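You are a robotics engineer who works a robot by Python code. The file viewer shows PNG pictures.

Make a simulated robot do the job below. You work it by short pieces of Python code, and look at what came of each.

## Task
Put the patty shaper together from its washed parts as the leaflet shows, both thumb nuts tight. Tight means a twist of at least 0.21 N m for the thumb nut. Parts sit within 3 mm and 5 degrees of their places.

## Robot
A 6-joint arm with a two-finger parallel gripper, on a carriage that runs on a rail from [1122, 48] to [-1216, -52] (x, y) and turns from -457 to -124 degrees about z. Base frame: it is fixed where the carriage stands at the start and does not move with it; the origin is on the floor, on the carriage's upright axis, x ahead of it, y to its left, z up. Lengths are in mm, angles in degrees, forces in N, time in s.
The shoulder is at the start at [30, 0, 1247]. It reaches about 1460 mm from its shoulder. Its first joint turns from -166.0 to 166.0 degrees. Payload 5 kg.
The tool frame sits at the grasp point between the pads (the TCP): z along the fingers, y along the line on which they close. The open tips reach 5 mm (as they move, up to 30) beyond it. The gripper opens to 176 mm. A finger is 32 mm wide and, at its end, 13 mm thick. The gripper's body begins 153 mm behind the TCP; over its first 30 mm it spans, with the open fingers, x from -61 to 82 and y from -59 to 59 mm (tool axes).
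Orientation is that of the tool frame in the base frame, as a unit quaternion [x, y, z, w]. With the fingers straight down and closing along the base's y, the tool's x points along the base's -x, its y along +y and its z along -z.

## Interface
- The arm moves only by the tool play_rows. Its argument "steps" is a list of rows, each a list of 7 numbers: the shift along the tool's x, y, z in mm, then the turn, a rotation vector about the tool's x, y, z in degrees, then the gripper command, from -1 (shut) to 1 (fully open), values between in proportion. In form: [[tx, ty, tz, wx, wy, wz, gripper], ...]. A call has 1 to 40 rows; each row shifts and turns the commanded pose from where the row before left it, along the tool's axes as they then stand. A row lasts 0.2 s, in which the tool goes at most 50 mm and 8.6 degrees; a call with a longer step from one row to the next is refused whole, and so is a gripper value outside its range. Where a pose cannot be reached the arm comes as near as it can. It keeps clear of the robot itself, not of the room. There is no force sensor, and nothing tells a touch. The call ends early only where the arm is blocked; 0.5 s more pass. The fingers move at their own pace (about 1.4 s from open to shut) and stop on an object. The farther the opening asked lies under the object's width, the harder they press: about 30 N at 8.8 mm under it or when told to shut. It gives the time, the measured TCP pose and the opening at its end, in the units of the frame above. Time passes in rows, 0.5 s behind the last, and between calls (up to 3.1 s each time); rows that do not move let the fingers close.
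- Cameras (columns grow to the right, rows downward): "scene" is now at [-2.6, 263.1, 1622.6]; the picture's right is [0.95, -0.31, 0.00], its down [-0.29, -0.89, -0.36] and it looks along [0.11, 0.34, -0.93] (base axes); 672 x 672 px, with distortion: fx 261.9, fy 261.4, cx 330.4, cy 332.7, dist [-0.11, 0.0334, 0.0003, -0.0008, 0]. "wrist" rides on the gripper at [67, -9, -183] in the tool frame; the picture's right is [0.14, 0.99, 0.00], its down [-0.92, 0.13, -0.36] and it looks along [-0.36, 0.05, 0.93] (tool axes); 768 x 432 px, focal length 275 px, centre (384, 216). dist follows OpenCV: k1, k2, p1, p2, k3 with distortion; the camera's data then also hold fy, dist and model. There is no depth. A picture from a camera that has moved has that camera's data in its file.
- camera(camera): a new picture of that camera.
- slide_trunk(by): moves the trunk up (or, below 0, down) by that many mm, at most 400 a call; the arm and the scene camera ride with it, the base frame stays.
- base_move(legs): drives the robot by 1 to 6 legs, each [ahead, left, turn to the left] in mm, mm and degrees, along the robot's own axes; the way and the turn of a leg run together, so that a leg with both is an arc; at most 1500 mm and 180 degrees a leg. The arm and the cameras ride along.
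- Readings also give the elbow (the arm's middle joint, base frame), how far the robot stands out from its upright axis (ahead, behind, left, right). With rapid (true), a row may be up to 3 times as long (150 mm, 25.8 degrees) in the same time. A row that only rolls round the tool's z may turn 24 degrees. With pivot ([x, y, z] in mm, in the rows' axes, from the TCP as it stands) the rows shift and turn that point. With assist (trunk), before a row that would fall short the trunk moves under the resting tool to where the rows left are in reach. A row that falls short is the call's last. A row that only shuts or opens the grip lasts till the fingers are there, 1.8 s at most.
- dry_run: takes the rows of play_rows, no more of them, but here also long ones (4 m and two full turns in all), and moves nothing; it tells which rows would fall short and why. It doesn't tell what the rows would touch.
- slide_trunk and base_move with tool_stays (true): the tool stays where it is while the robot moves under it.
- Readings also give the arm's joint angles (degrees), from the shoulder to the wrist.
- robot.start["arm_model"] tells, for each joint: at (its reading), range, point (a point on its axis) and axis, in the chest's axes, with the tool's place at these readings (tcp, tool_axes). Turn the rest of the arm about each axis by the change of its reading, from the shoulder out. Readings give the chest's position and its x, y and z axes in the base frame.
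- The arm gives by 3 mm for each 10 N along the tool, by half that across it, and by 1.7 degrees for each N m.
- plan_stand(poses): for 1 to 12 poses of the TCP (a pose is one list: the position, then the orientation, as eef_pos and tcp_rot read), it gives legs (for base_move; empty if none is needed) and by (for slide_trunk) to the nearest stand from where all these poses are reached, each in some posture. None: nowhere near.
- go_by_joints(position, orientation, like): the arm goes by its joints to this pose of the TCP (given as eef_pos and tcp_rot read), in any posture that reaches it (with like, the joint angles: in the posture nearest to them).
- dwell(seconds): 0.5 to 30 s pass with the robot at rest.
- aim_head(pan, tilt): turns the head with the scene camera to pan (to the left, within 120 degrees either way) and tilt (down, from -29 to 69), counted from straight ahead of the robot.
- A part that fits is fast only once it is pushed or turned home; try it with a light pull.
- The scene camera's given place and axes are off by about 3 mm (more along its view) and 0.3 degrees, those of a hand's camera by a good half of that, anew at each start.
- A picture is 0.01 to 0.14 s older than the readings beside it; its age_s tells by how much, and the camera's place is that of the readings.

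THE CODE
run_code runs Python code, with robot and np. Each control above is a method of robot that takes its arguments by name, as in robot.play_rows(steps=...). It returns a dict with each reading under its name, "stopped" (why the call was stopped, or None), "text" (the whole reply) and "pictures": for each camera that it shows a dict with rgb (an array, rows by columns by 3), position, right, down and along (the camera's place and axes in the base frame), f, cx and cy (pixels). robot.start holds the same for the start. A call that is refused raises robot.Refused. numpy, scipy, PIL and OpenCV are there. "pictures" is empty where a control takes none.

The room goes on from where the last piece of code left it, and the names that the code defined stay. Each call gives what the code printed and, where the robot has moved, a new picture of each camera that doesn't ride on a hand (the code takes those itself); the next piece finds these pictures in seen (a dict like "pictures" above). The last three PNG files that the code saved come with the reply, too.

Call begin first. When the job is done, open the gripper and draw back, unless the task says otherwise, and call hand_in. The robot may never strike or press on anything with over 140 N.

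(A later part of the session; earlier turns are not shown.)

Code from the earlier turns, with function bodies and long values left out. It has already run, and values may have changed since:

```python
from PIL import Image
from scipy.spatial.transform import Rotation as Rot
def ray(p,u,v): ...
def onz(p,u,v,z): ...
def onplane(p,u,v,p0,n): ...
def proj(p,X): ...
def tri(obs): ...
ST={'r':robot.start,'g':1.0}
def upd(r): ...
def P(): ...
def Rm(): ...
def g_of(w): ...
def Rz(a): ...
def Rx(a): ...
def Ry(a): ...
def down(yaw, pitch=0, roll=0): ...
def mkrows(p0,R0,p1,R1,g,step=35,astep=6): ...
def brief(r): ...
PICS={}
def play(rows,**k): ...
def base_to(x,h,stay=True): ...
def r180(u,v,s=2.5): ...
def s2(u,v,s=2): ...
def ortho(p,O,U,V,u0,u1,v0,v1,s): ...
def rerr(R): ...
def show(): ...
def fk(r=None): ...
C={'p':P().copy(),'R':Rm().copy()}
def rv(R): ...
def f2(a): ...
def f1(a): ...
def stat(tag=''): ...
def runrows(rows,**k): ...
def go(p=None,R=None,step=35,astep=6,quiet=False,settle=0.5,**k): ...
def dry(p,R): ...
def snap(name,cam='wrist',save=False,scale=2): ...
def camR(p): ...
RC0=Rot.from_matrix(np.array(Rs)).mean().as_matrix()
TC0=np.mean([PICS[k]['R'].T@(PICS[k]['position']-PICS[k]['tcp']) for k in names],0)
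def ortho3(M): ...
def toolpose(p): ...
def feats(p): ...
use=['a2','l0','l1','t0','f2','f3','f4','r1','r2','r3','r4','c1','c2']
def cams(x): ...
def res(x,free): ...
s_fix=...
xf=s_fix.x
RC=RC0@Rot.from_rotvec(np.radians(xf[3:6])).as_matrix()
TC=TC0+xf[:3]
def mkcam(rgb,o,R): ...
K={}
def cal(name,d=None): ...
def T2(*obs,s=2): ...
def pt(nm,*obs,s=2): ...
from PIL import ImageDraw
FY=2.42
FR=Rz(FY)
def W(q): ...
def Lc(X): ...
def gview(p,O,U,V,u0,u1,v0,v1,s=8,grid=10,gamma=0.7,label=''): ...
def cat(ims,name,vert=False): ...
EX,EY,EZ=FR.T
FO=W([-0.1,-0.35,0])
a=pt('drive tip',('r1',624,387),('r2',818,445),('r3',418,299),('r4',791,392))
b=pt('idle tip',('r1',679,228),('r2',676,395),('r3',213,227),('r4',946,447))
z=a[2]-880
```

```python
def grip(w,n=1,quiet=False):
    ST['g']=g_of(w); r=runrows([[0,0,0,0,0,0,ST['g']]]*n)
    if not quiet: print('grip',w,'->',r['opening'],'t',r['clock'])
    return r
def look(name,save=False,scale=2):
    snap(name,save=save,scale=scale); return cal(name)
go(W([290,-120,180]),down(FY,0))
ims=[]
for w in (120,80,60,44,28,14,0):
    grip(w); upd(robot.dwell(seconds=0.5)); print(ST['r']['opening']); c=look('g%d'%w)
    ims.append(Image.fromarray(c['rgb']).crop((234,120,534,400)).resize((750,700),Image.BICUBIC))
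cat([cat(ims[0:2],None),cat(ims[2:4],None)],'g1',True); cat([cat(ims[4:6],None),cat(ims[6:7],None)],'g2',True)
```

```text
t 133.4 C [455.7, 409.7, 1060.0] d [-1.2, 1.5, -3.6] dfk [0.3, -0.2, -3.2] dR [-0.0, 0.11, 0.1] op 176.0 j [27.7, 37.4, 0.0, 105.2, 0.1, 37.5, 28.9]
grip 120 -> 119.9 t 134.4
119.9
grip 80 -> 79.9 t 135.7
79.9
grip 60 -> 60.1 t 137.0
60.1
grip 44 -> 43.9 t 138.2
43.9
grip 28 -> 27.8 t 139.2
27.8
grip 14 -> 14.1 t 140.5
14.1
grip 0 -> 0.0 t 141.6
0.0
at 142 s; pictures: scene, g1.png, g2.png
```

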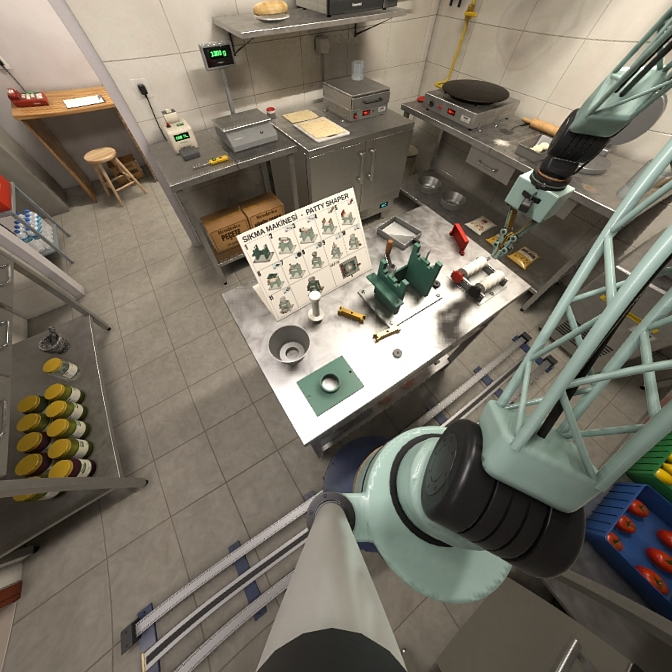

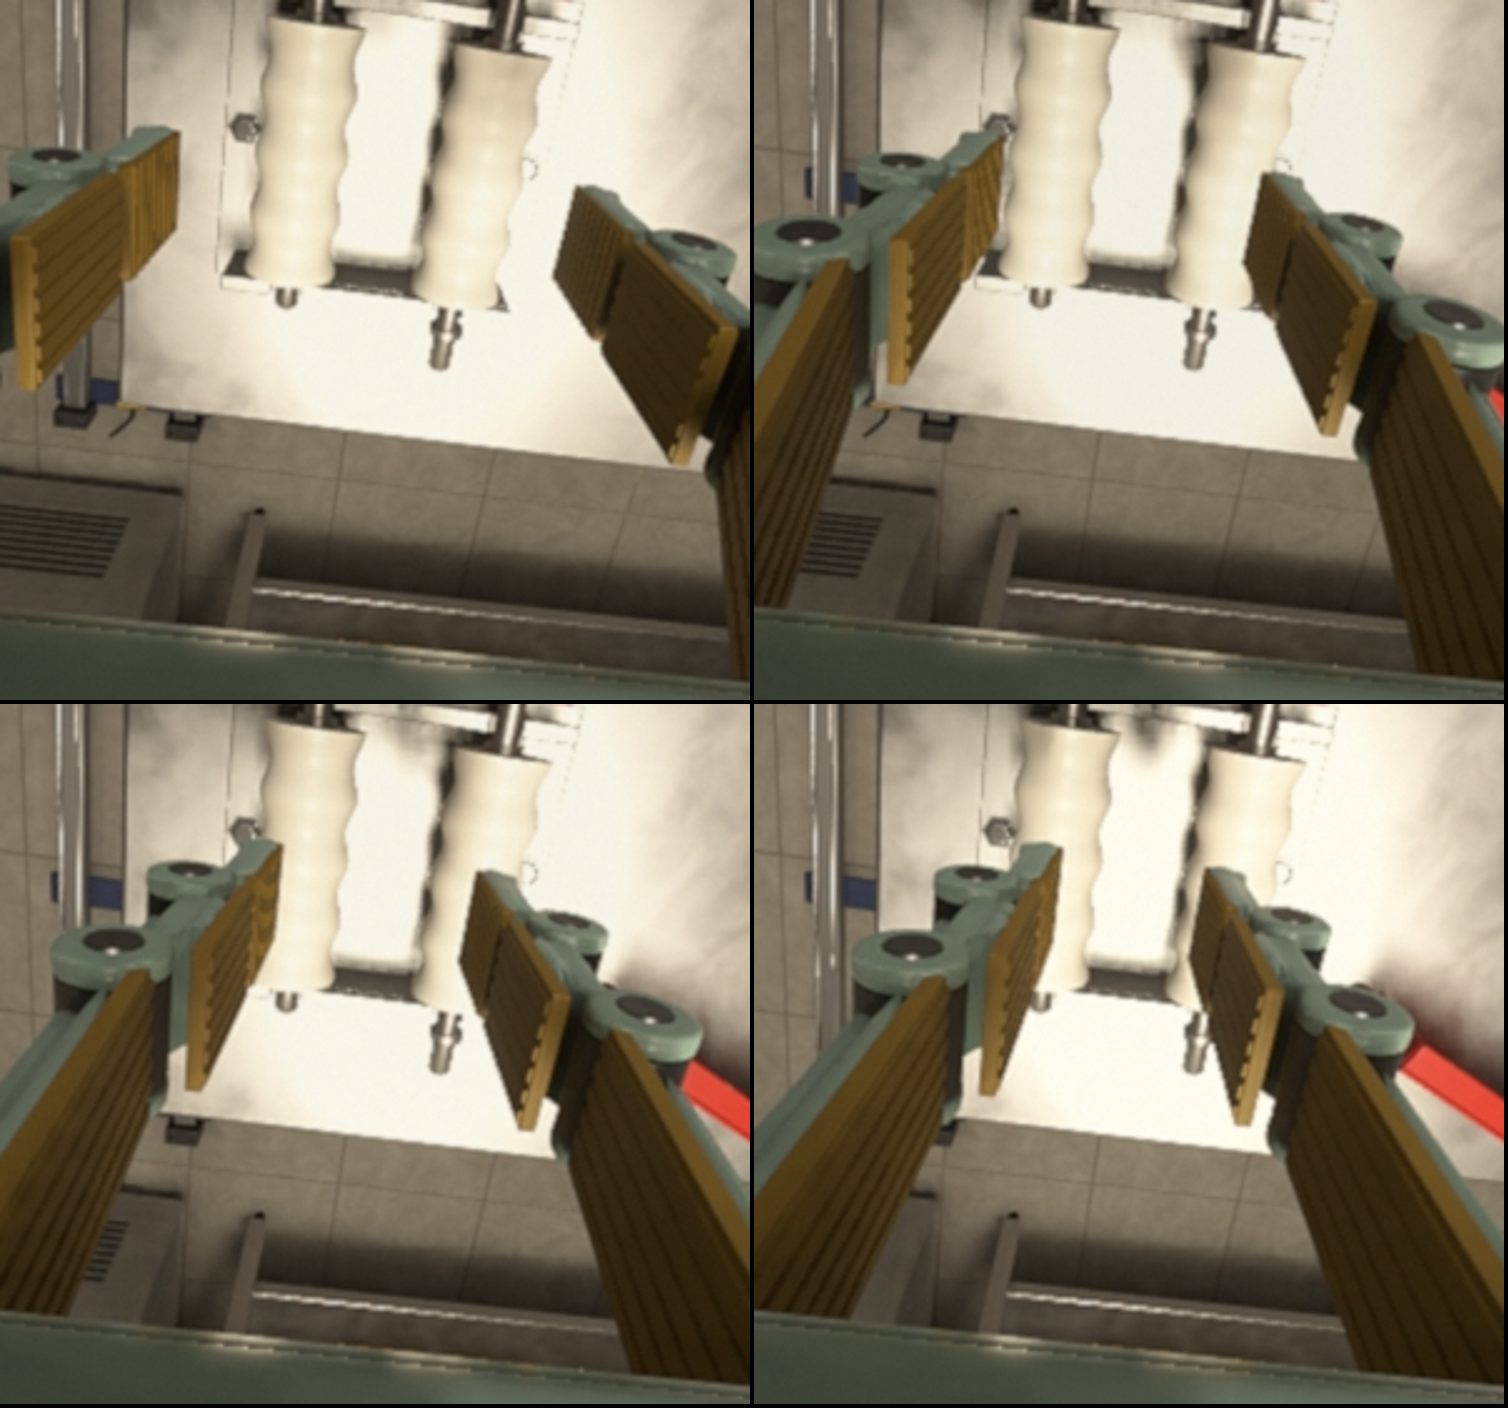

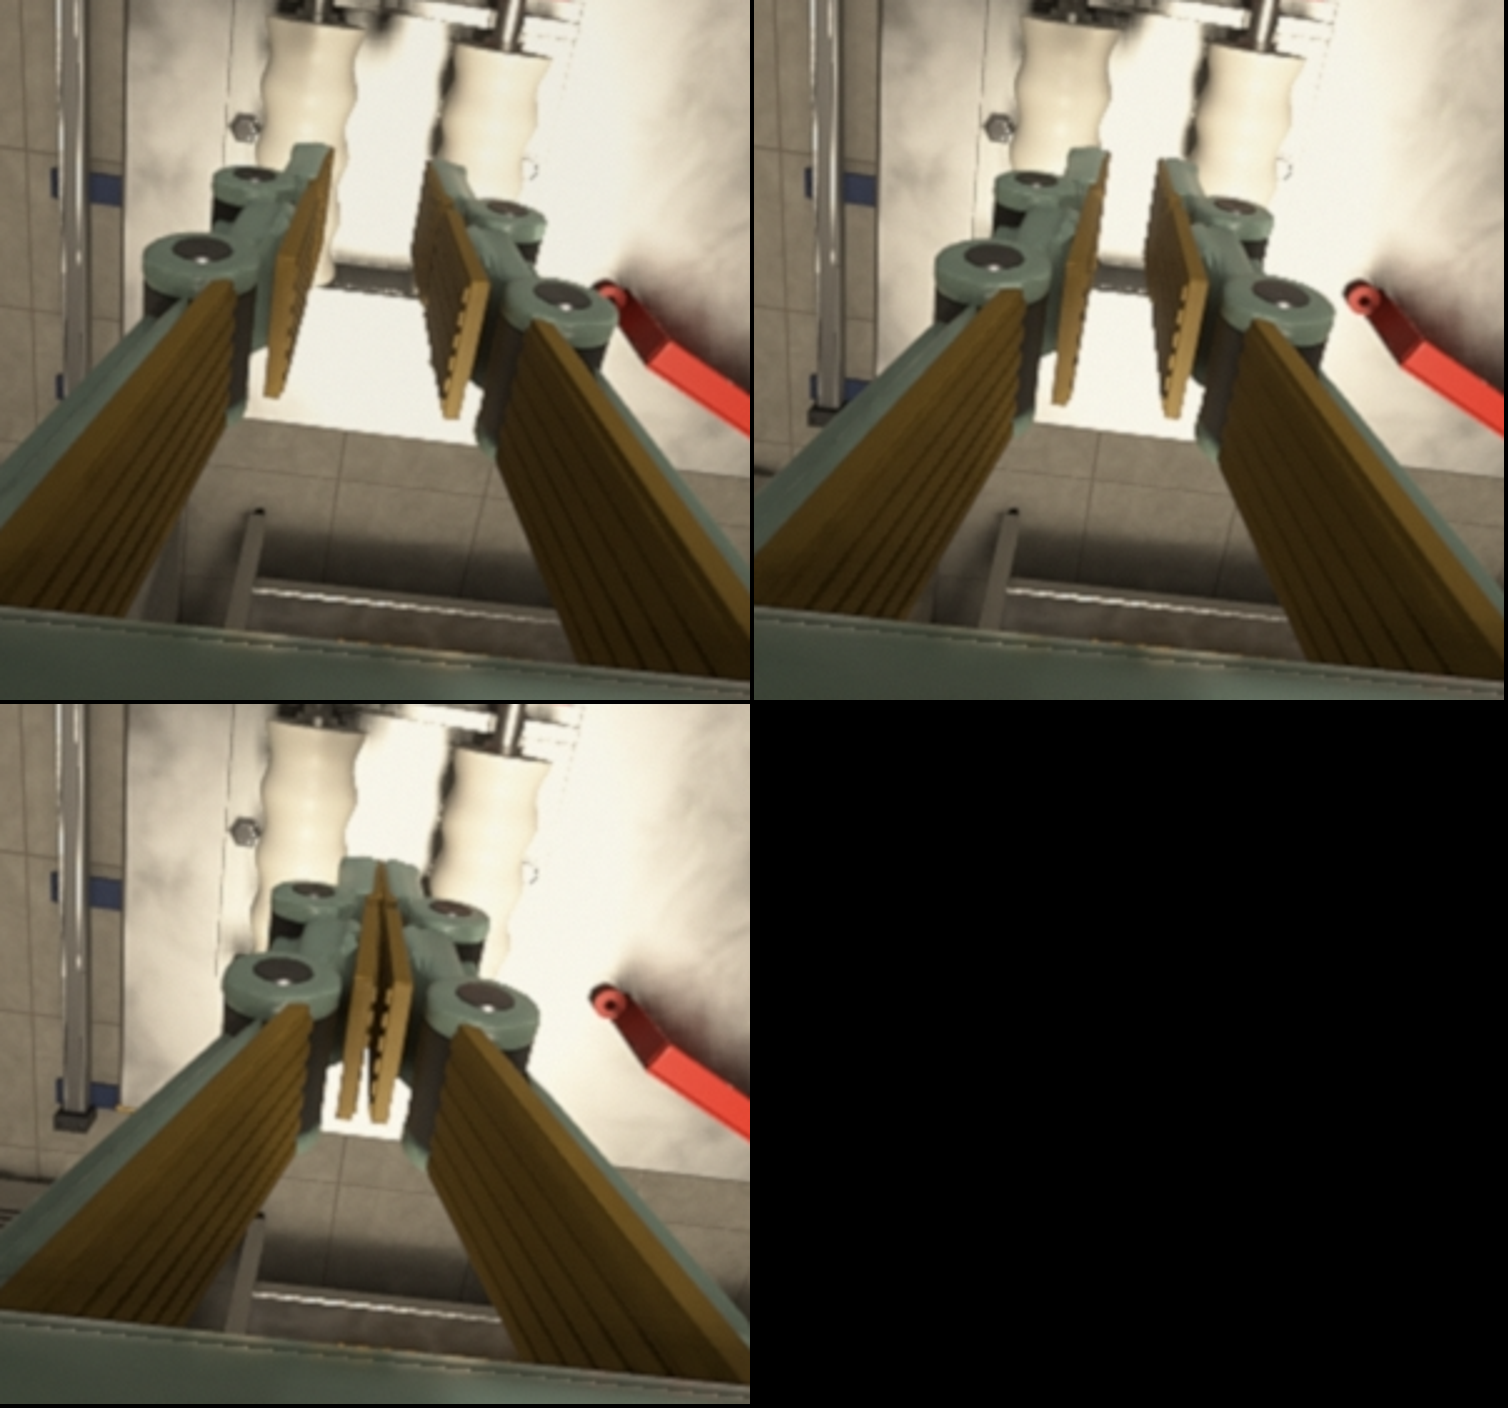

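```python
def toolcam(rgb): return mkcam(rgb,TC,RC)
TK=toolcam(None)
def cr(u,v,ox,oy): return (234+(u-ox+.5)/2.5-.5,120+(v-oy+.5)/2.5-.5)
obs={176:[s2(515,346),s2(1022,416),s2(516,428),s2(995,487)],
120:[cr(179,132,0,0),cr(577,187,0,0),cr(177,226,0,0),cr(553,275,0,0)],
80:[cr(1004,137,754,0),cr(1264,174,754,0),cr(996,230,754,0),cr(1244,262,754,0)],
60:[cr(283,846,0,704),cr(478,873,0,704),cr(274,938,0,704),cr(459,960,0,704)],
44:[cr(1062,850,754,704),cr(1206,870,754,704),cr(1052,940,754,704),cr(1190,958,754,704)],
28:[cr(334,150,0,0),cr(428,163,0,0),cr(324,240,0,0),cr(412,252,0,0)],
14:[cr(1110,154,754,0),cr(1159,161,754,0)],0:[cr(381,862,0,704)]*2}
for w,o in obs.items():
    print(w,[f1(onplane(TK,*q,[0,(-1)**(i+1)*w/2,0],[0,1,0])) for i,q in enumerate(o)] if w>40 else '', '|',[f1(onplane(TK,*q,[16 if i<2 else -16,0,0],[1,0,0])) for i,q in enumerate(o)])
print('pad joint',[f1(onplane(TK,*q,[0,(-1)**(i+1)*88,0],[0,1,0])) for i,q in enumerate([s2(452,376),s2(1082,461),s2(457,475),s2(1050,550),s2(297,447),s2(1217,568)])])
```

```text
176 [[15.3, -88.0, 2.4], [16.2, 88.0, -1.5], [-14.4, -88.0, 1.6], [-13.0, 88.0, 1.1]] | [[16.0, -87.0, 0.0], [16.0, 88.4, -0.8], [-16.0, -89.5, 5.1], [-16.0, 91.6, 8.0]]
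120 [[15.7, -60.0, 19.4], [16.4, 60.0, 16.6], [-15.0, -60.0, 21.5], [-13.4, 60.0, 17.8]] | [[16.0, -59.7, 18.4], [16.0, 60.6, 18.3], [-16.0, -60.6, 24.0], [-16.0, 62.2, 24.3]]
80 [[15.6, -40.0, 25.7], [16.7, 40.0, 20.0], [-14.4, -40.0, 24.0], [-13.0, 40.0, 20.9]] | [[16.0, -39.8, 24.2], [16.0, 40.7, 22.9], [-16.0, -40.6, 27.9], [-16.0, 41.8, 28.5]]
60 [[15.1, -30.0, 27.3], [17.0, 30.0, 19.6], [-15.4, -30.0, 26.5], [-12.8, 30.0, 22.1]] | [[16.0, -29.6, 23.7], [16.0, 30.8, 23.6], [-16.0, -30.2, 28.1], [-16.0, 31.5, 30.2]]
44 [[15.7, -22.0, 24.3], [16.9, 22.0, 19.4], [-13.6, -22.0, 23.1], [-11.7, 22.0, 18.4]] | [[16.0, -21.9, 23.0], [16.0, 22.5, 22.9], [-16.0, -22.4, 29.1], [-16.0, 23.7, 29.3]]
28  | [[16.0, -13.9, 22.5], [16.0, 15.0, 22.5], [-16.0, -13.8, 28.6], [-16.0, 15.5, 28.3]]
14  | [[16.0, -7.2, 21.3], [16.0, 7.8, 21.0]]
0  | [[16.0, 0.5, 20.7], [16.0, 0.5, 20.7]]
pad joint [[15.8, -88.0, -37.5], [16.6, 88.0, -40.6], [-13.8, -88.0, -38.4], [-12.5, 88.0, -41.4], [16.9, -88.0, -90.1], [16.1, 88.0, -90.9]]
at 142 s; pictures: none, as the robot has not moved
```

```python
print('backplate',Lc(onplane(K['f3'],*s2(672,312),W([65,0,0]),EX)),Lc(onplane(K['f3'],*s2(885,333),W([-65,0,0]),EX)))
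def est(name='_'):
    c=look(name); return c['t'],c['R']
def fine(p,R=None,tol=0.6,n=4,name='_',step=35,astep=6):
    p=np.array(p,float); R=C['R'].copy() if R is None else R
    for i in range(n):
        go(p,R,quiet=True,step=step,astep=astep)
        if ST['bad']: print('BAD'); stat(); return look(name)
        t,Rr=est(name); e=t-p; er=rv(Rr@R.T)
        if np.linalg.norm(e)<tol*1.4 and np.linalg.norm(er)<0.15: break
        if i<n-1:
            C['p']=C['p']+e*(0.9 if np.linalg.norm(e)>2 else 0.6); C['R']=Rr
    print('fine',i,'local',f1(Lc(t)),'err',f1(e@FR),f2(er),'t',ST['r']['clock'],'op',ST['r']['opening'],'j',ST['r']['joint angles'])
    return K[name]
grip(70)
RV=down(FY,0)
c=fine(W([290.3,-151.2,41+14+45]),RV,name='p1')
gview(c,W([0,0,41]),EX,EY,200,400,-210,-90,6).save('g1.png')
```

```text
backplate [65.  57.3 67.5] [-65.   56.2  68.9]
grip 70 -> 70.0 t 143.1
fine 3 local [290.7, -150.6, 99.8] err [0.4, 0.6, -0.2] [0.05, 0.14, 0.31] t 148.1 op 70.0 j [29.9, 41.9, 0.0, 108.7, 0.2, 29.5, 26.6]
at 148 s; pictures: scene, g1.png
```

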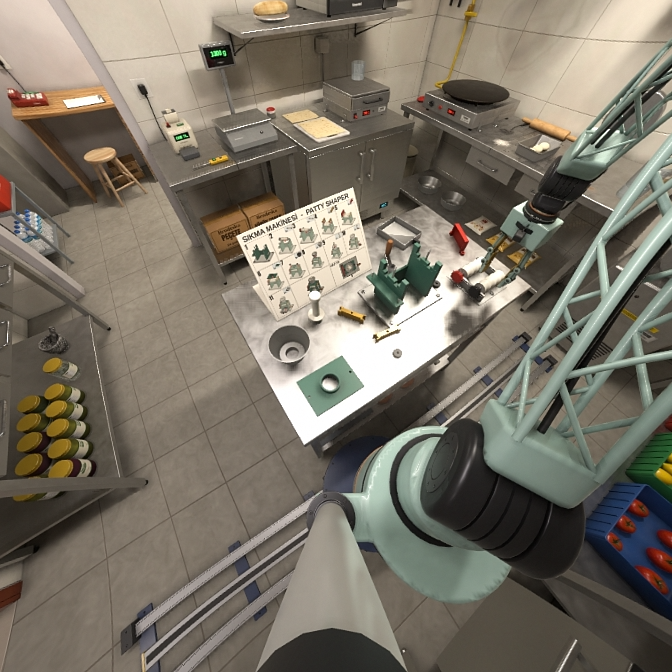

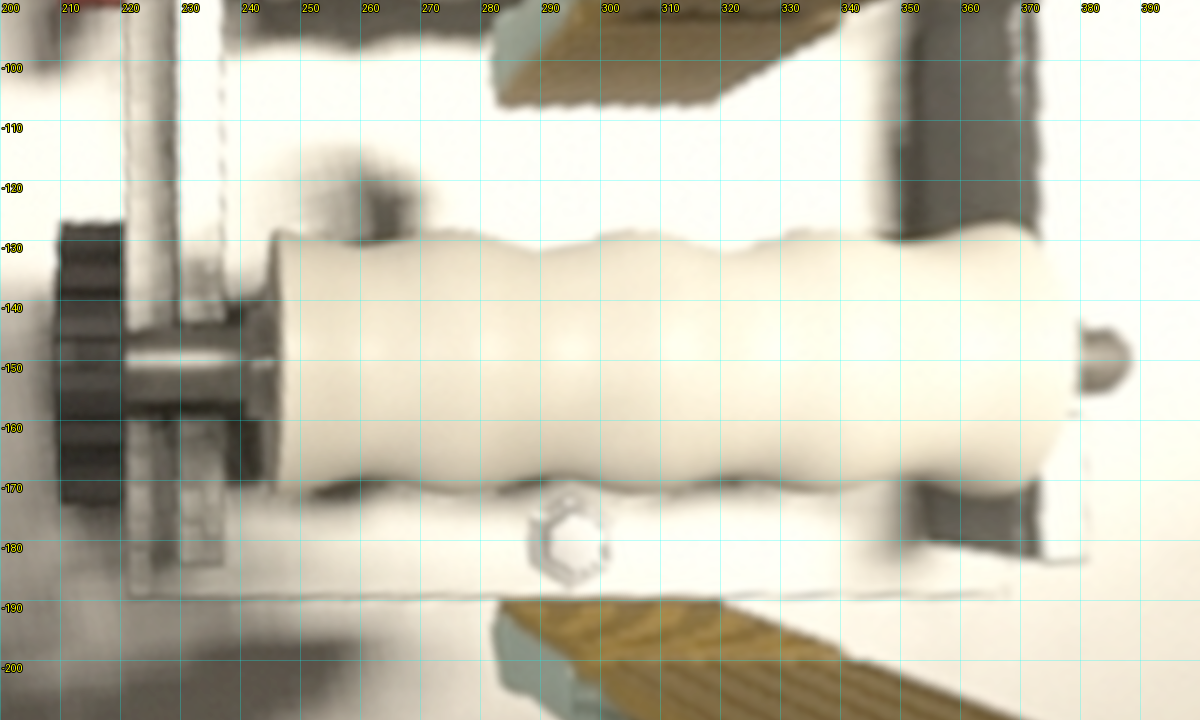

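```python
c=fine(W([290.2,-150.7,55]),RV,name='p2',step=20,n=3)
grip(0); upd(robot.dwell(seconds=0.5)); stat()
c=look('p3'); print(Lc(c['t']))
go(C['p']+[0,0,15],step=8)
go(C['p']+[0,0,70],step=20)
c=look('p4',save=True)
```

```text
fine 2 local [291.2, -151.6, 55.1] err [1.0, -0.9, 0.1] [0.43, -0.04, 0.19] t 151.5 op 70.0 j [30.0, 45.2, 0.0, 109.4, 0.8, 25.2, 26.0]
grip 0 -> 43.3 t 152.6
 t 153.1 C [457.2, 379.0, 935.0] d [0.7, -0.8, -0.4] dfk [0.3, -1.4, -0.3] dR [0.34, 0.01, 0.1] op 43.3 j [30.0, 45.2, 0.0, 109.4, 0.8, 25.2, 26.1]
[ 290.6 -151.7   54.8]
 t 154.6 C [457.2, 379.0, 950.0] d [1.8, 2.4, -0.3] dfk [0.4, 0.3, -0.4] dR [0.46, 0.01, 0.22] op 43.3 j [29.9, 44.1, 0.0, 109.2, 0.8, 26.5, 26.0]
 t 156.3 C [457.2, 379.0, 1020.0] d [1.3, 2.4, -0.7] dfk [1.5, 1.0, -0.9] dR [0.46, 0.01, 0.22] op 43.3 j [29.9, 39.1, 0.0, 108.1, 0.7, 32.6, 26.2]
at 156 s; pictures: scene, p4.png
```

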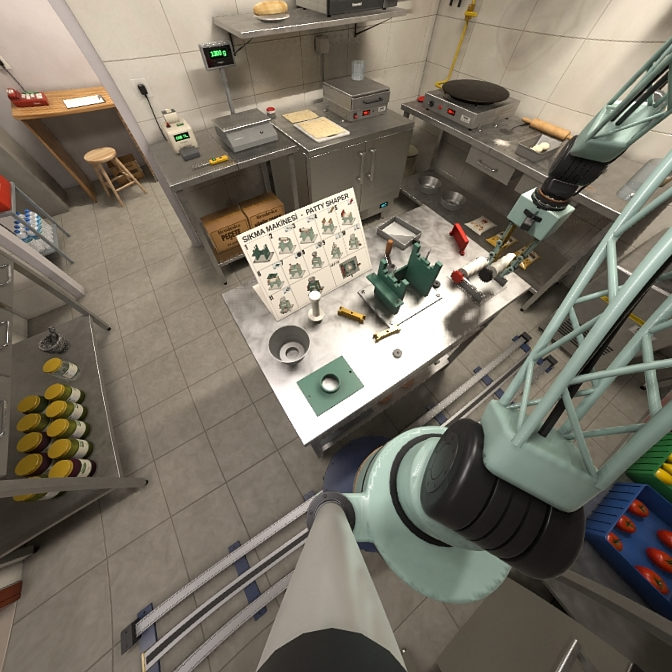

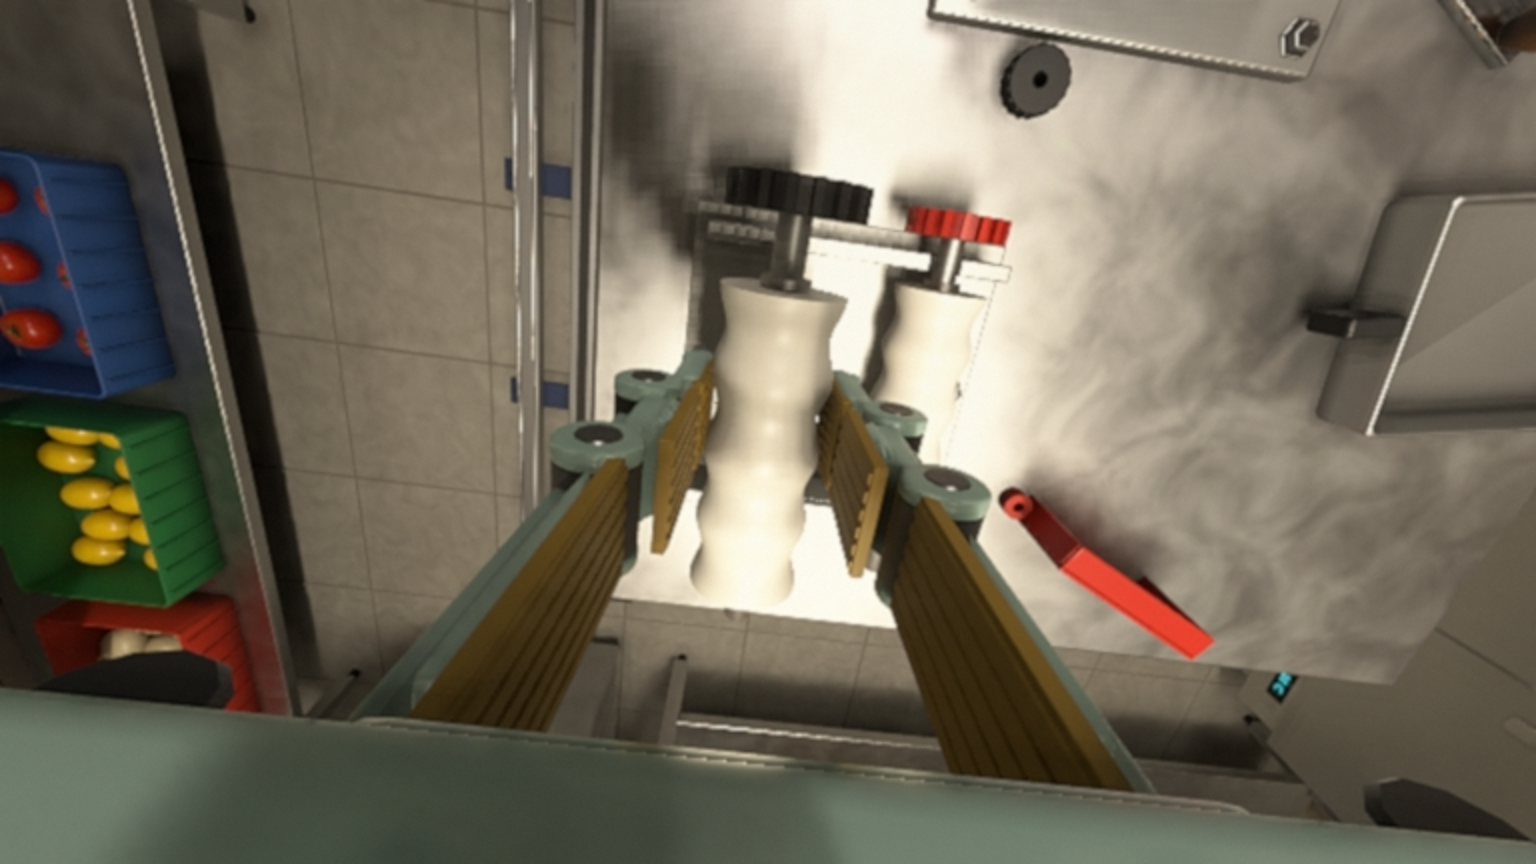

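```python
def circ(c,ax,r,n=48):
    ax=np.array(ax,float); ax/=np.linalg.norm(ax); a=np.cross(ax,[0,0,1] if abs(ax[2])<.9 else [1,0,0]); a/=np.linalg.norm(a); b=np.cross(ax,a)
    t=np.linspace(0,2*np.pi,n+1)[:,None]; return np.array(c)+r*(np.cos(t)*a+np.sin(t)*b)
def over(c,lines,box=(234,40,534,340),s=4,gamma=0.7,cols=None):
    a=(255*(c['rgb']/255.)**gamma).astype(np.uint8)
    im=Image.fromarray(a).crop(box).resize((int((box[2]-box[0])*s),int((box[3]-box[1])*s)),Image.BICUBIC); d=ImageDraw.Draw(im,'RGBA')
    for i,L in enumerate(lines):
        q=(proj(c,L)+.5-np.array(box[:2]))*s-.5
        d.line([tuple(x) for x in q],fill=(cols[i] if cols else (0,255,255,200)),width=1)
    return im
def wallprof(x):
    pr=[(-59.7,100),(-59.7,169.5),(-40.2,169.5),(-40.2,141),(-29.8,141),(-29.8,128.5),(-16.2,128.5),(-16.2,141),(16.2,141),(16.2,128.5),(29.8,128.5),(29.8,141),(40.2,141),(40.2,169.5),(59.7,169.5),(59.7,100)]
    return W([[x,y,z] for y,z in pr])
def framelines(): return [wallprof(x) for x in(-79,-65,65,79)]+[W(circ([x,0,190.5],[0,0,1],3)) for x in(-72,72)]
cat([gview(toolcam(K[k]['rgb']),[0,0,14],[-1,0,0],[0,1,0],-90,115,-35,35,7,label=k) for k in('p3','p4')],'g1',True)
go(C['p']+[0,0,110],step=30,settle=0)
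c=fine(W([-14.6,23,134.5+14+75]),RV,name='p5',n=2)
over(c,framelines()).save('g2.png')
```

```text
t 157.6 C [457.2, 379.0, 1130.0] d [2.1, -0.0, -0.2] dfk [1.1, -0.9, -0.7] dR [0.46, -0.1, 0.22] op 43.3 j [30.0, 31.9, 0.0, 105.0, 0.5, 42.9, 26.2]
fine 1 local [-14.6, 24.1, 223.1] err [0.0, 1.1, -0.4] [0.06, 0.42, 0.15] t 162.1 op 43.3 j [1.6, 26.4, 0.0, 121.2, 0.4, 32.6, 54.7]
at 162 s; pictures: scene, g1.png, g2.png
```

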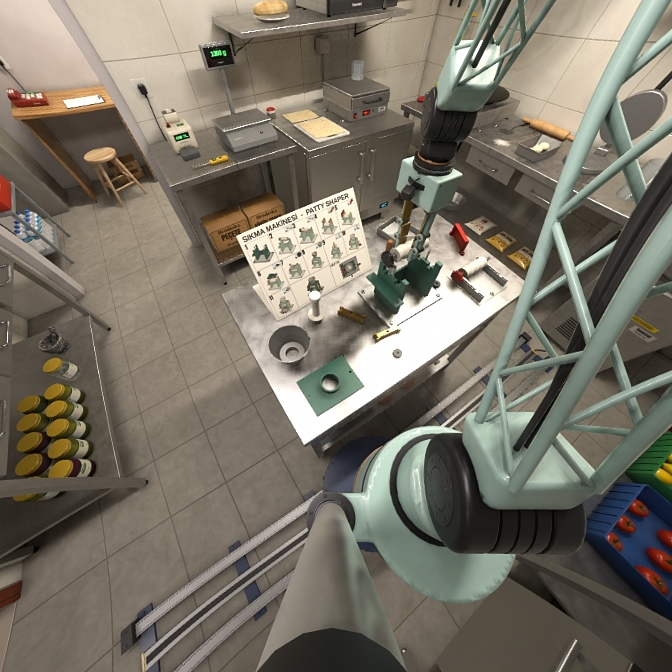

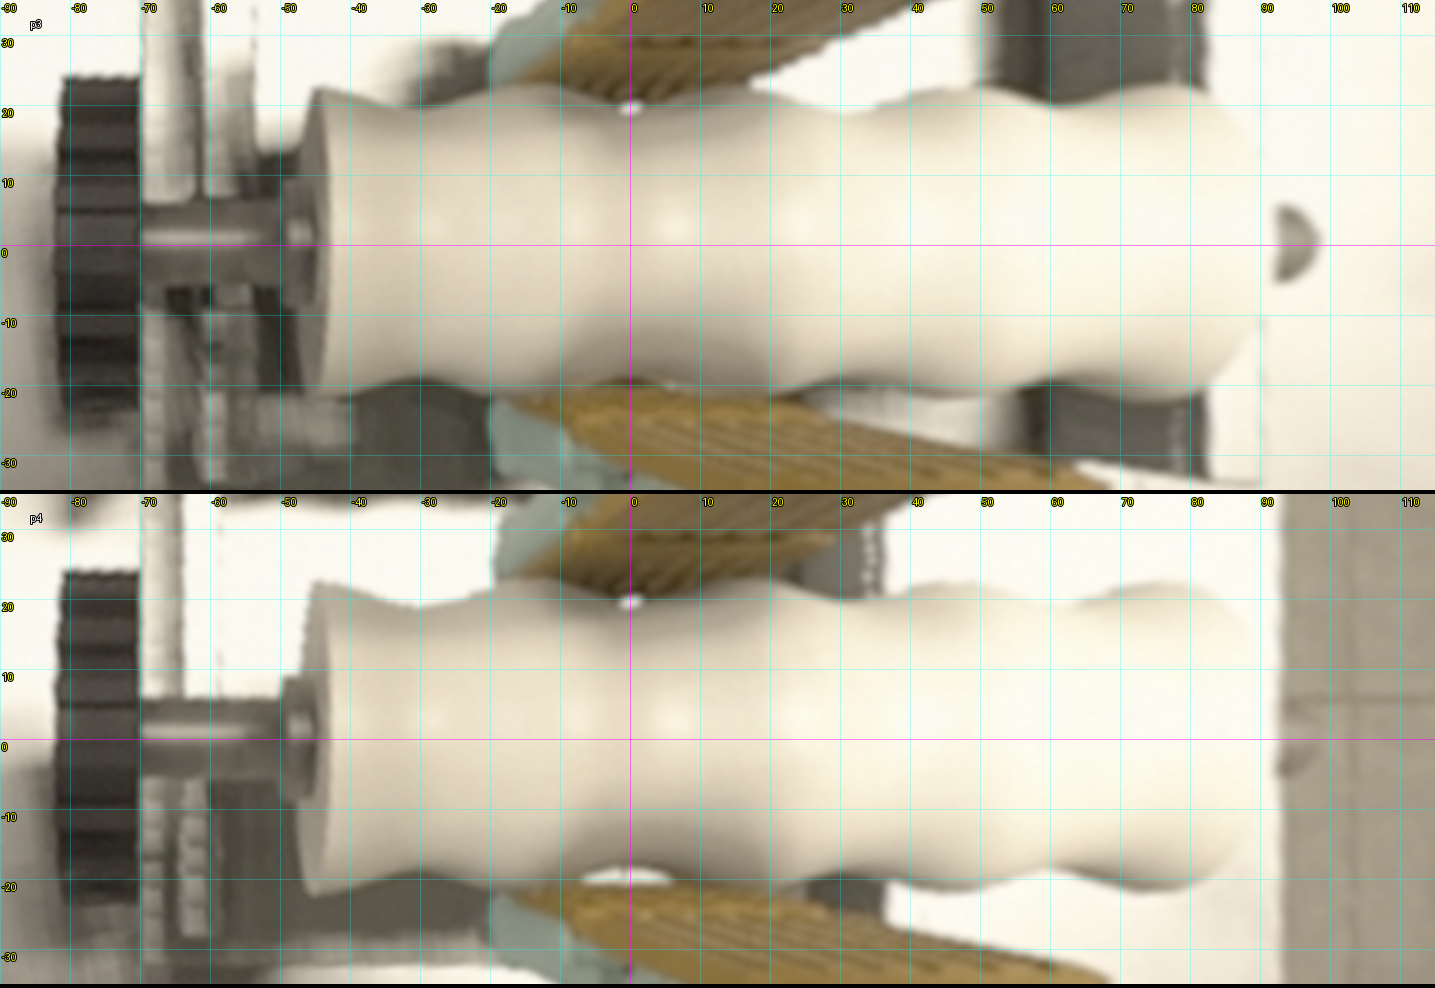

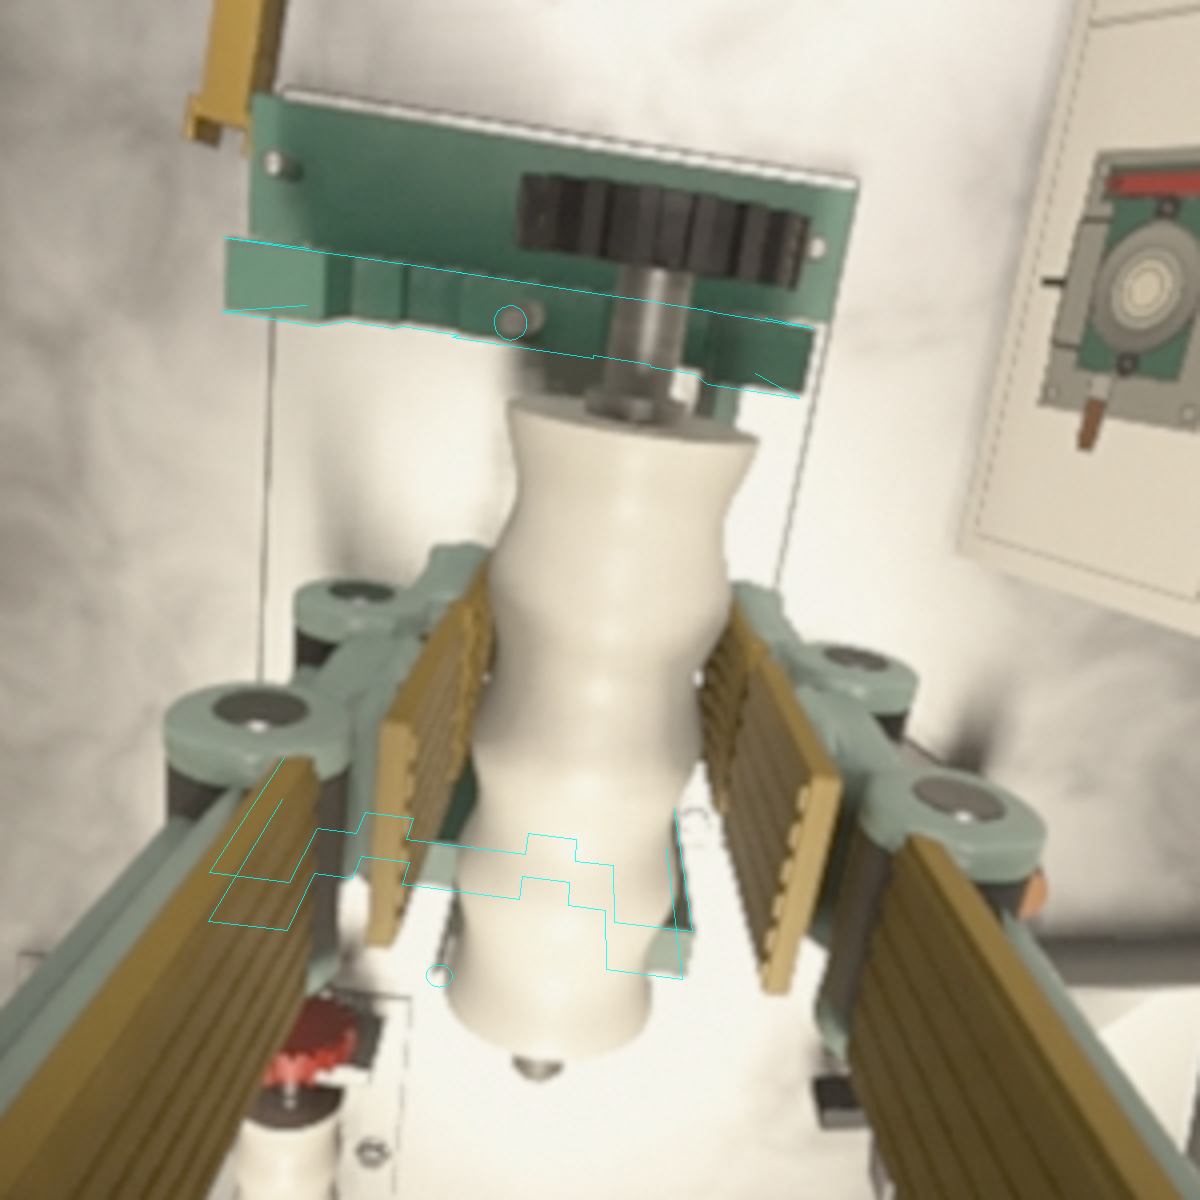

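```python
c=fine(W([-15,22.6,168]),RV,name='p6',n=3,step=15,tol=0.5)
over(c,framelines(),box=(294,70,474,330),s=5).save('g2.png')
cat([gview(c,W([0,0,z]),EX,EY,-100,-50,-5,65,10,label=str(z),grid=5) for z in(141,154,169.5)],'g1')
```

```text
fine 2 local [-15.3, 22.6, 167.2] err [-0.3, 0.0, -0.8] [0.14, -0.25, 0.15] t 165.8 op 43.3 j [1.4, 30.6, 0.0, 123.4, -0.5, 25.6, 55.8]
at 166 s; pictures: scene, g2.png, g1.png
```

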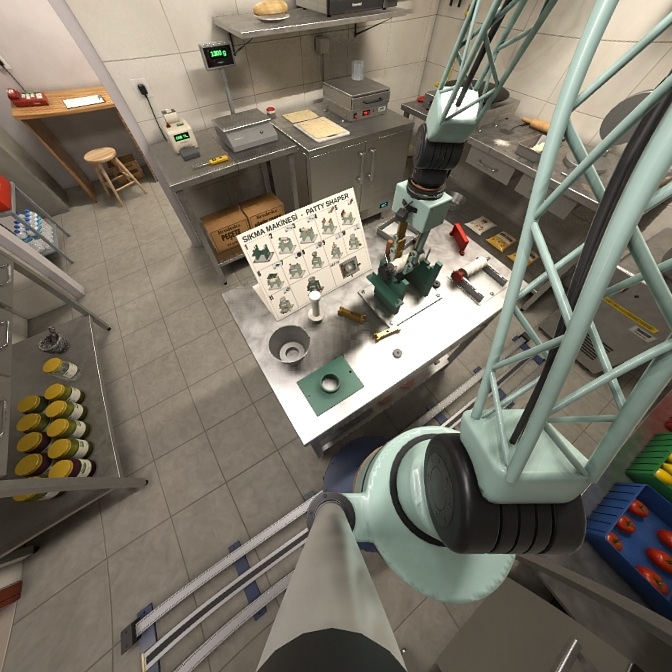

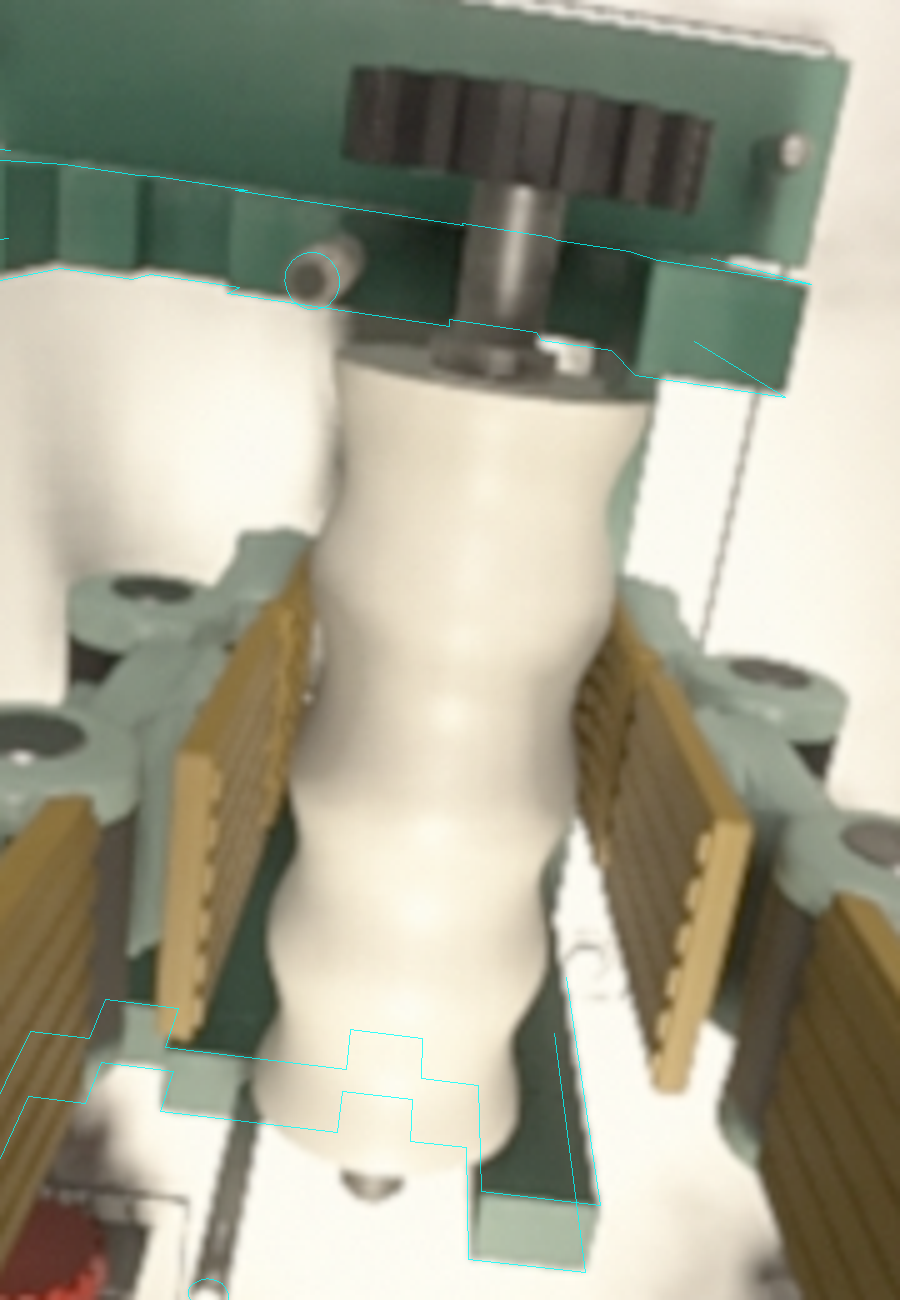

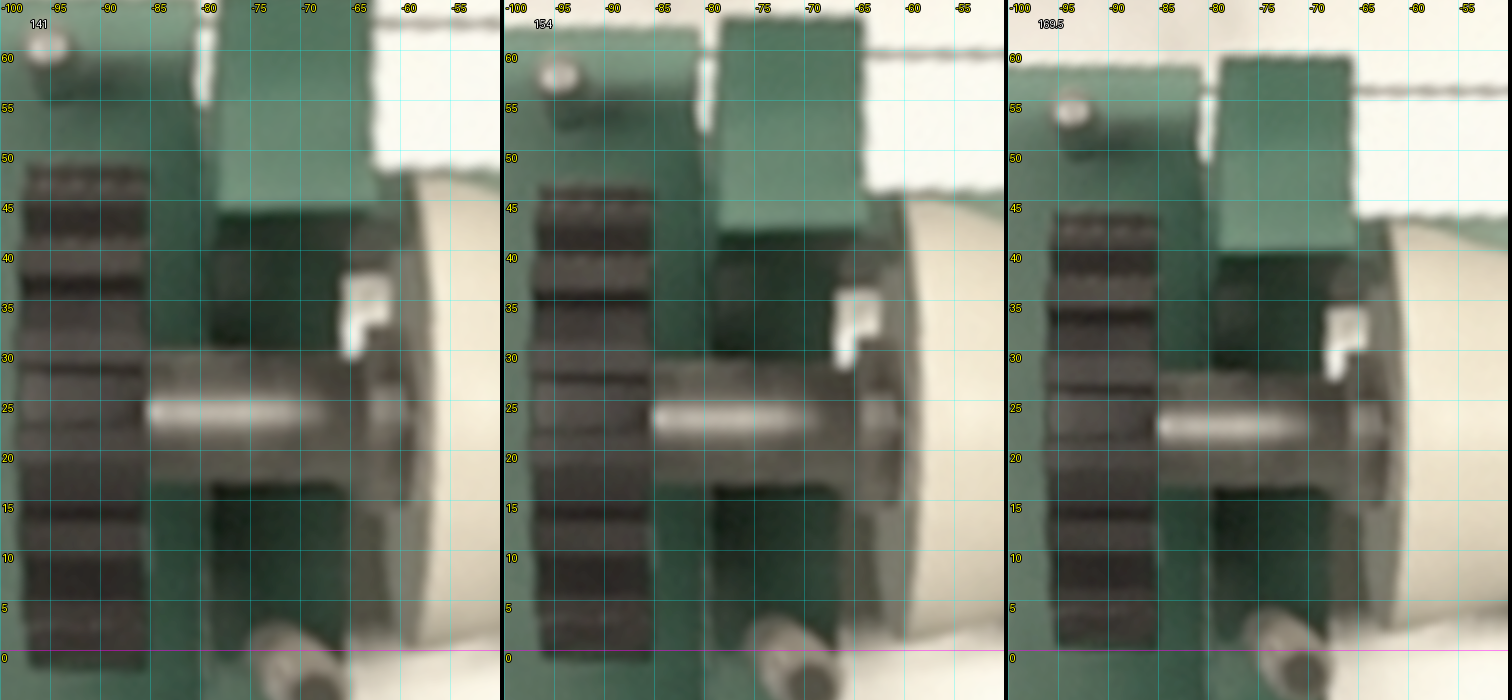

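```python
def step(p,R=None,name='_',step=4,astep=3):
    go(p,R,quiet=True,step=step,astep=astep); c=look(name)
    print('cmd',f1(Lc(C['p'])),'at',f1(Lc(c['t'])),'d',f1((c['t']-C['p'])@FR),'dR',f2(rv(c['R']@C['R'].T)@FR),'op',ST['r']['opening'],'t',ST['r']['clock']); return c
c=step(W([-15,22.6,156]))
c=step(W([-15,22.6,150]))
c=step(W([-15,22.6,146]),name='p7')
over(c,framelines(),box=(294,70,474,330),s=5).save('g2.png')
```

```text
cmd [-15.0, 22.6, 156.0] at [-13.5, 23.3, 156.2] d [1.5, 0.7, 0.2] dR [0.17, -0.77, -0.02] op 43.3 t 167.5
cmd [-15.0, 22.6, 150.0] at [-14.0, 22.5, 155.4] d [1.0, -0.1, 5.4] dR [0.26, -0.46, 0.0] op 43.3 t 168.5
cmd [-15.0, 22.6, 146.0] at [-13.5, 22.7, 155.2] d [1.5, 0.1, 9.2] dR [0.54, -0.33, -0.1] op 42.8 t 169.5
at 169 s; pictures: scene, g2.png
```

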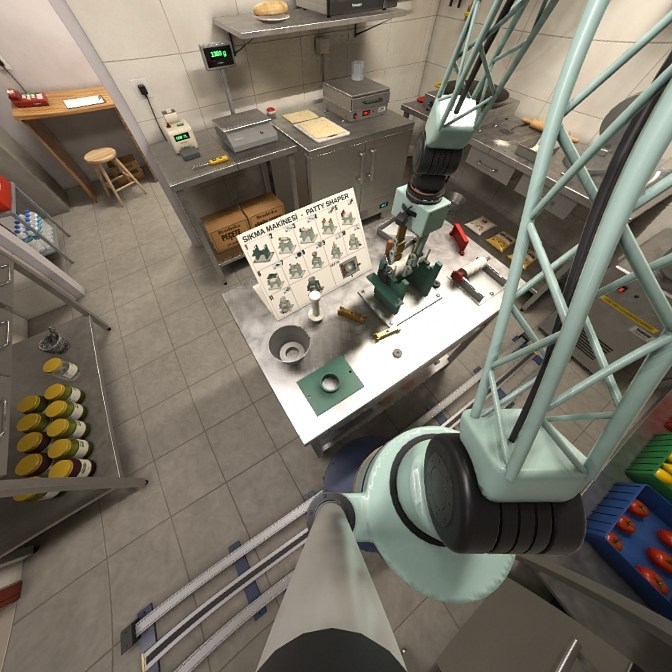

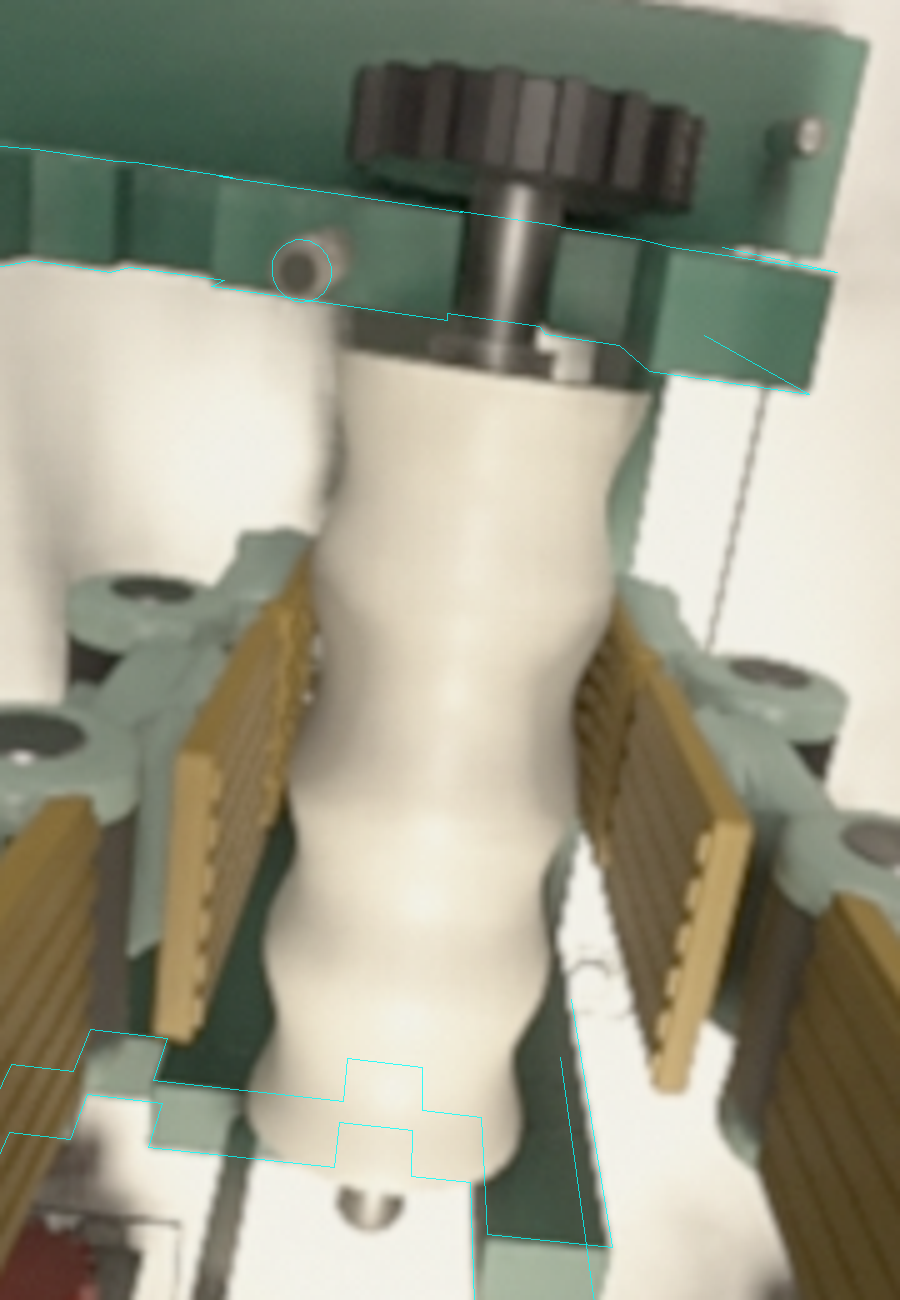

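```python
c=step(W([-15,22.6,155]))
c=step(W([-17,22.6,155]),name='p8')
c2=step(W([-17,22.6,151]),name='p9')
cat([over(x,framelines(),box=(304,70,464,330),s=4.5) for x in (c,c2)],'g2')
```

```text
cmd [-15.0, 22.6, 155.0] at [-13.5, 23.6, 153.9] d [1.5, 1.0, -1.1] dR [0.23, 0.04, 0.13] op 42.8 t 171.0
cmd [-17.0, 22.6, 155.0] at [-15.2, 23.3, 155.3] d [1.8, 0.7, 0.3] dR [0.14, -0.3, 0.15] op 42.8 t 171.8
cmd [-17.0, 22.6, 151.0] at [-15.2, 23.1, 152.2] d [1.8, 0.5, 1.2] dR [0.26, 0.39, -0.05] op 42.8 t 172.9
at 173 s; pictures: scene, g2.png
```

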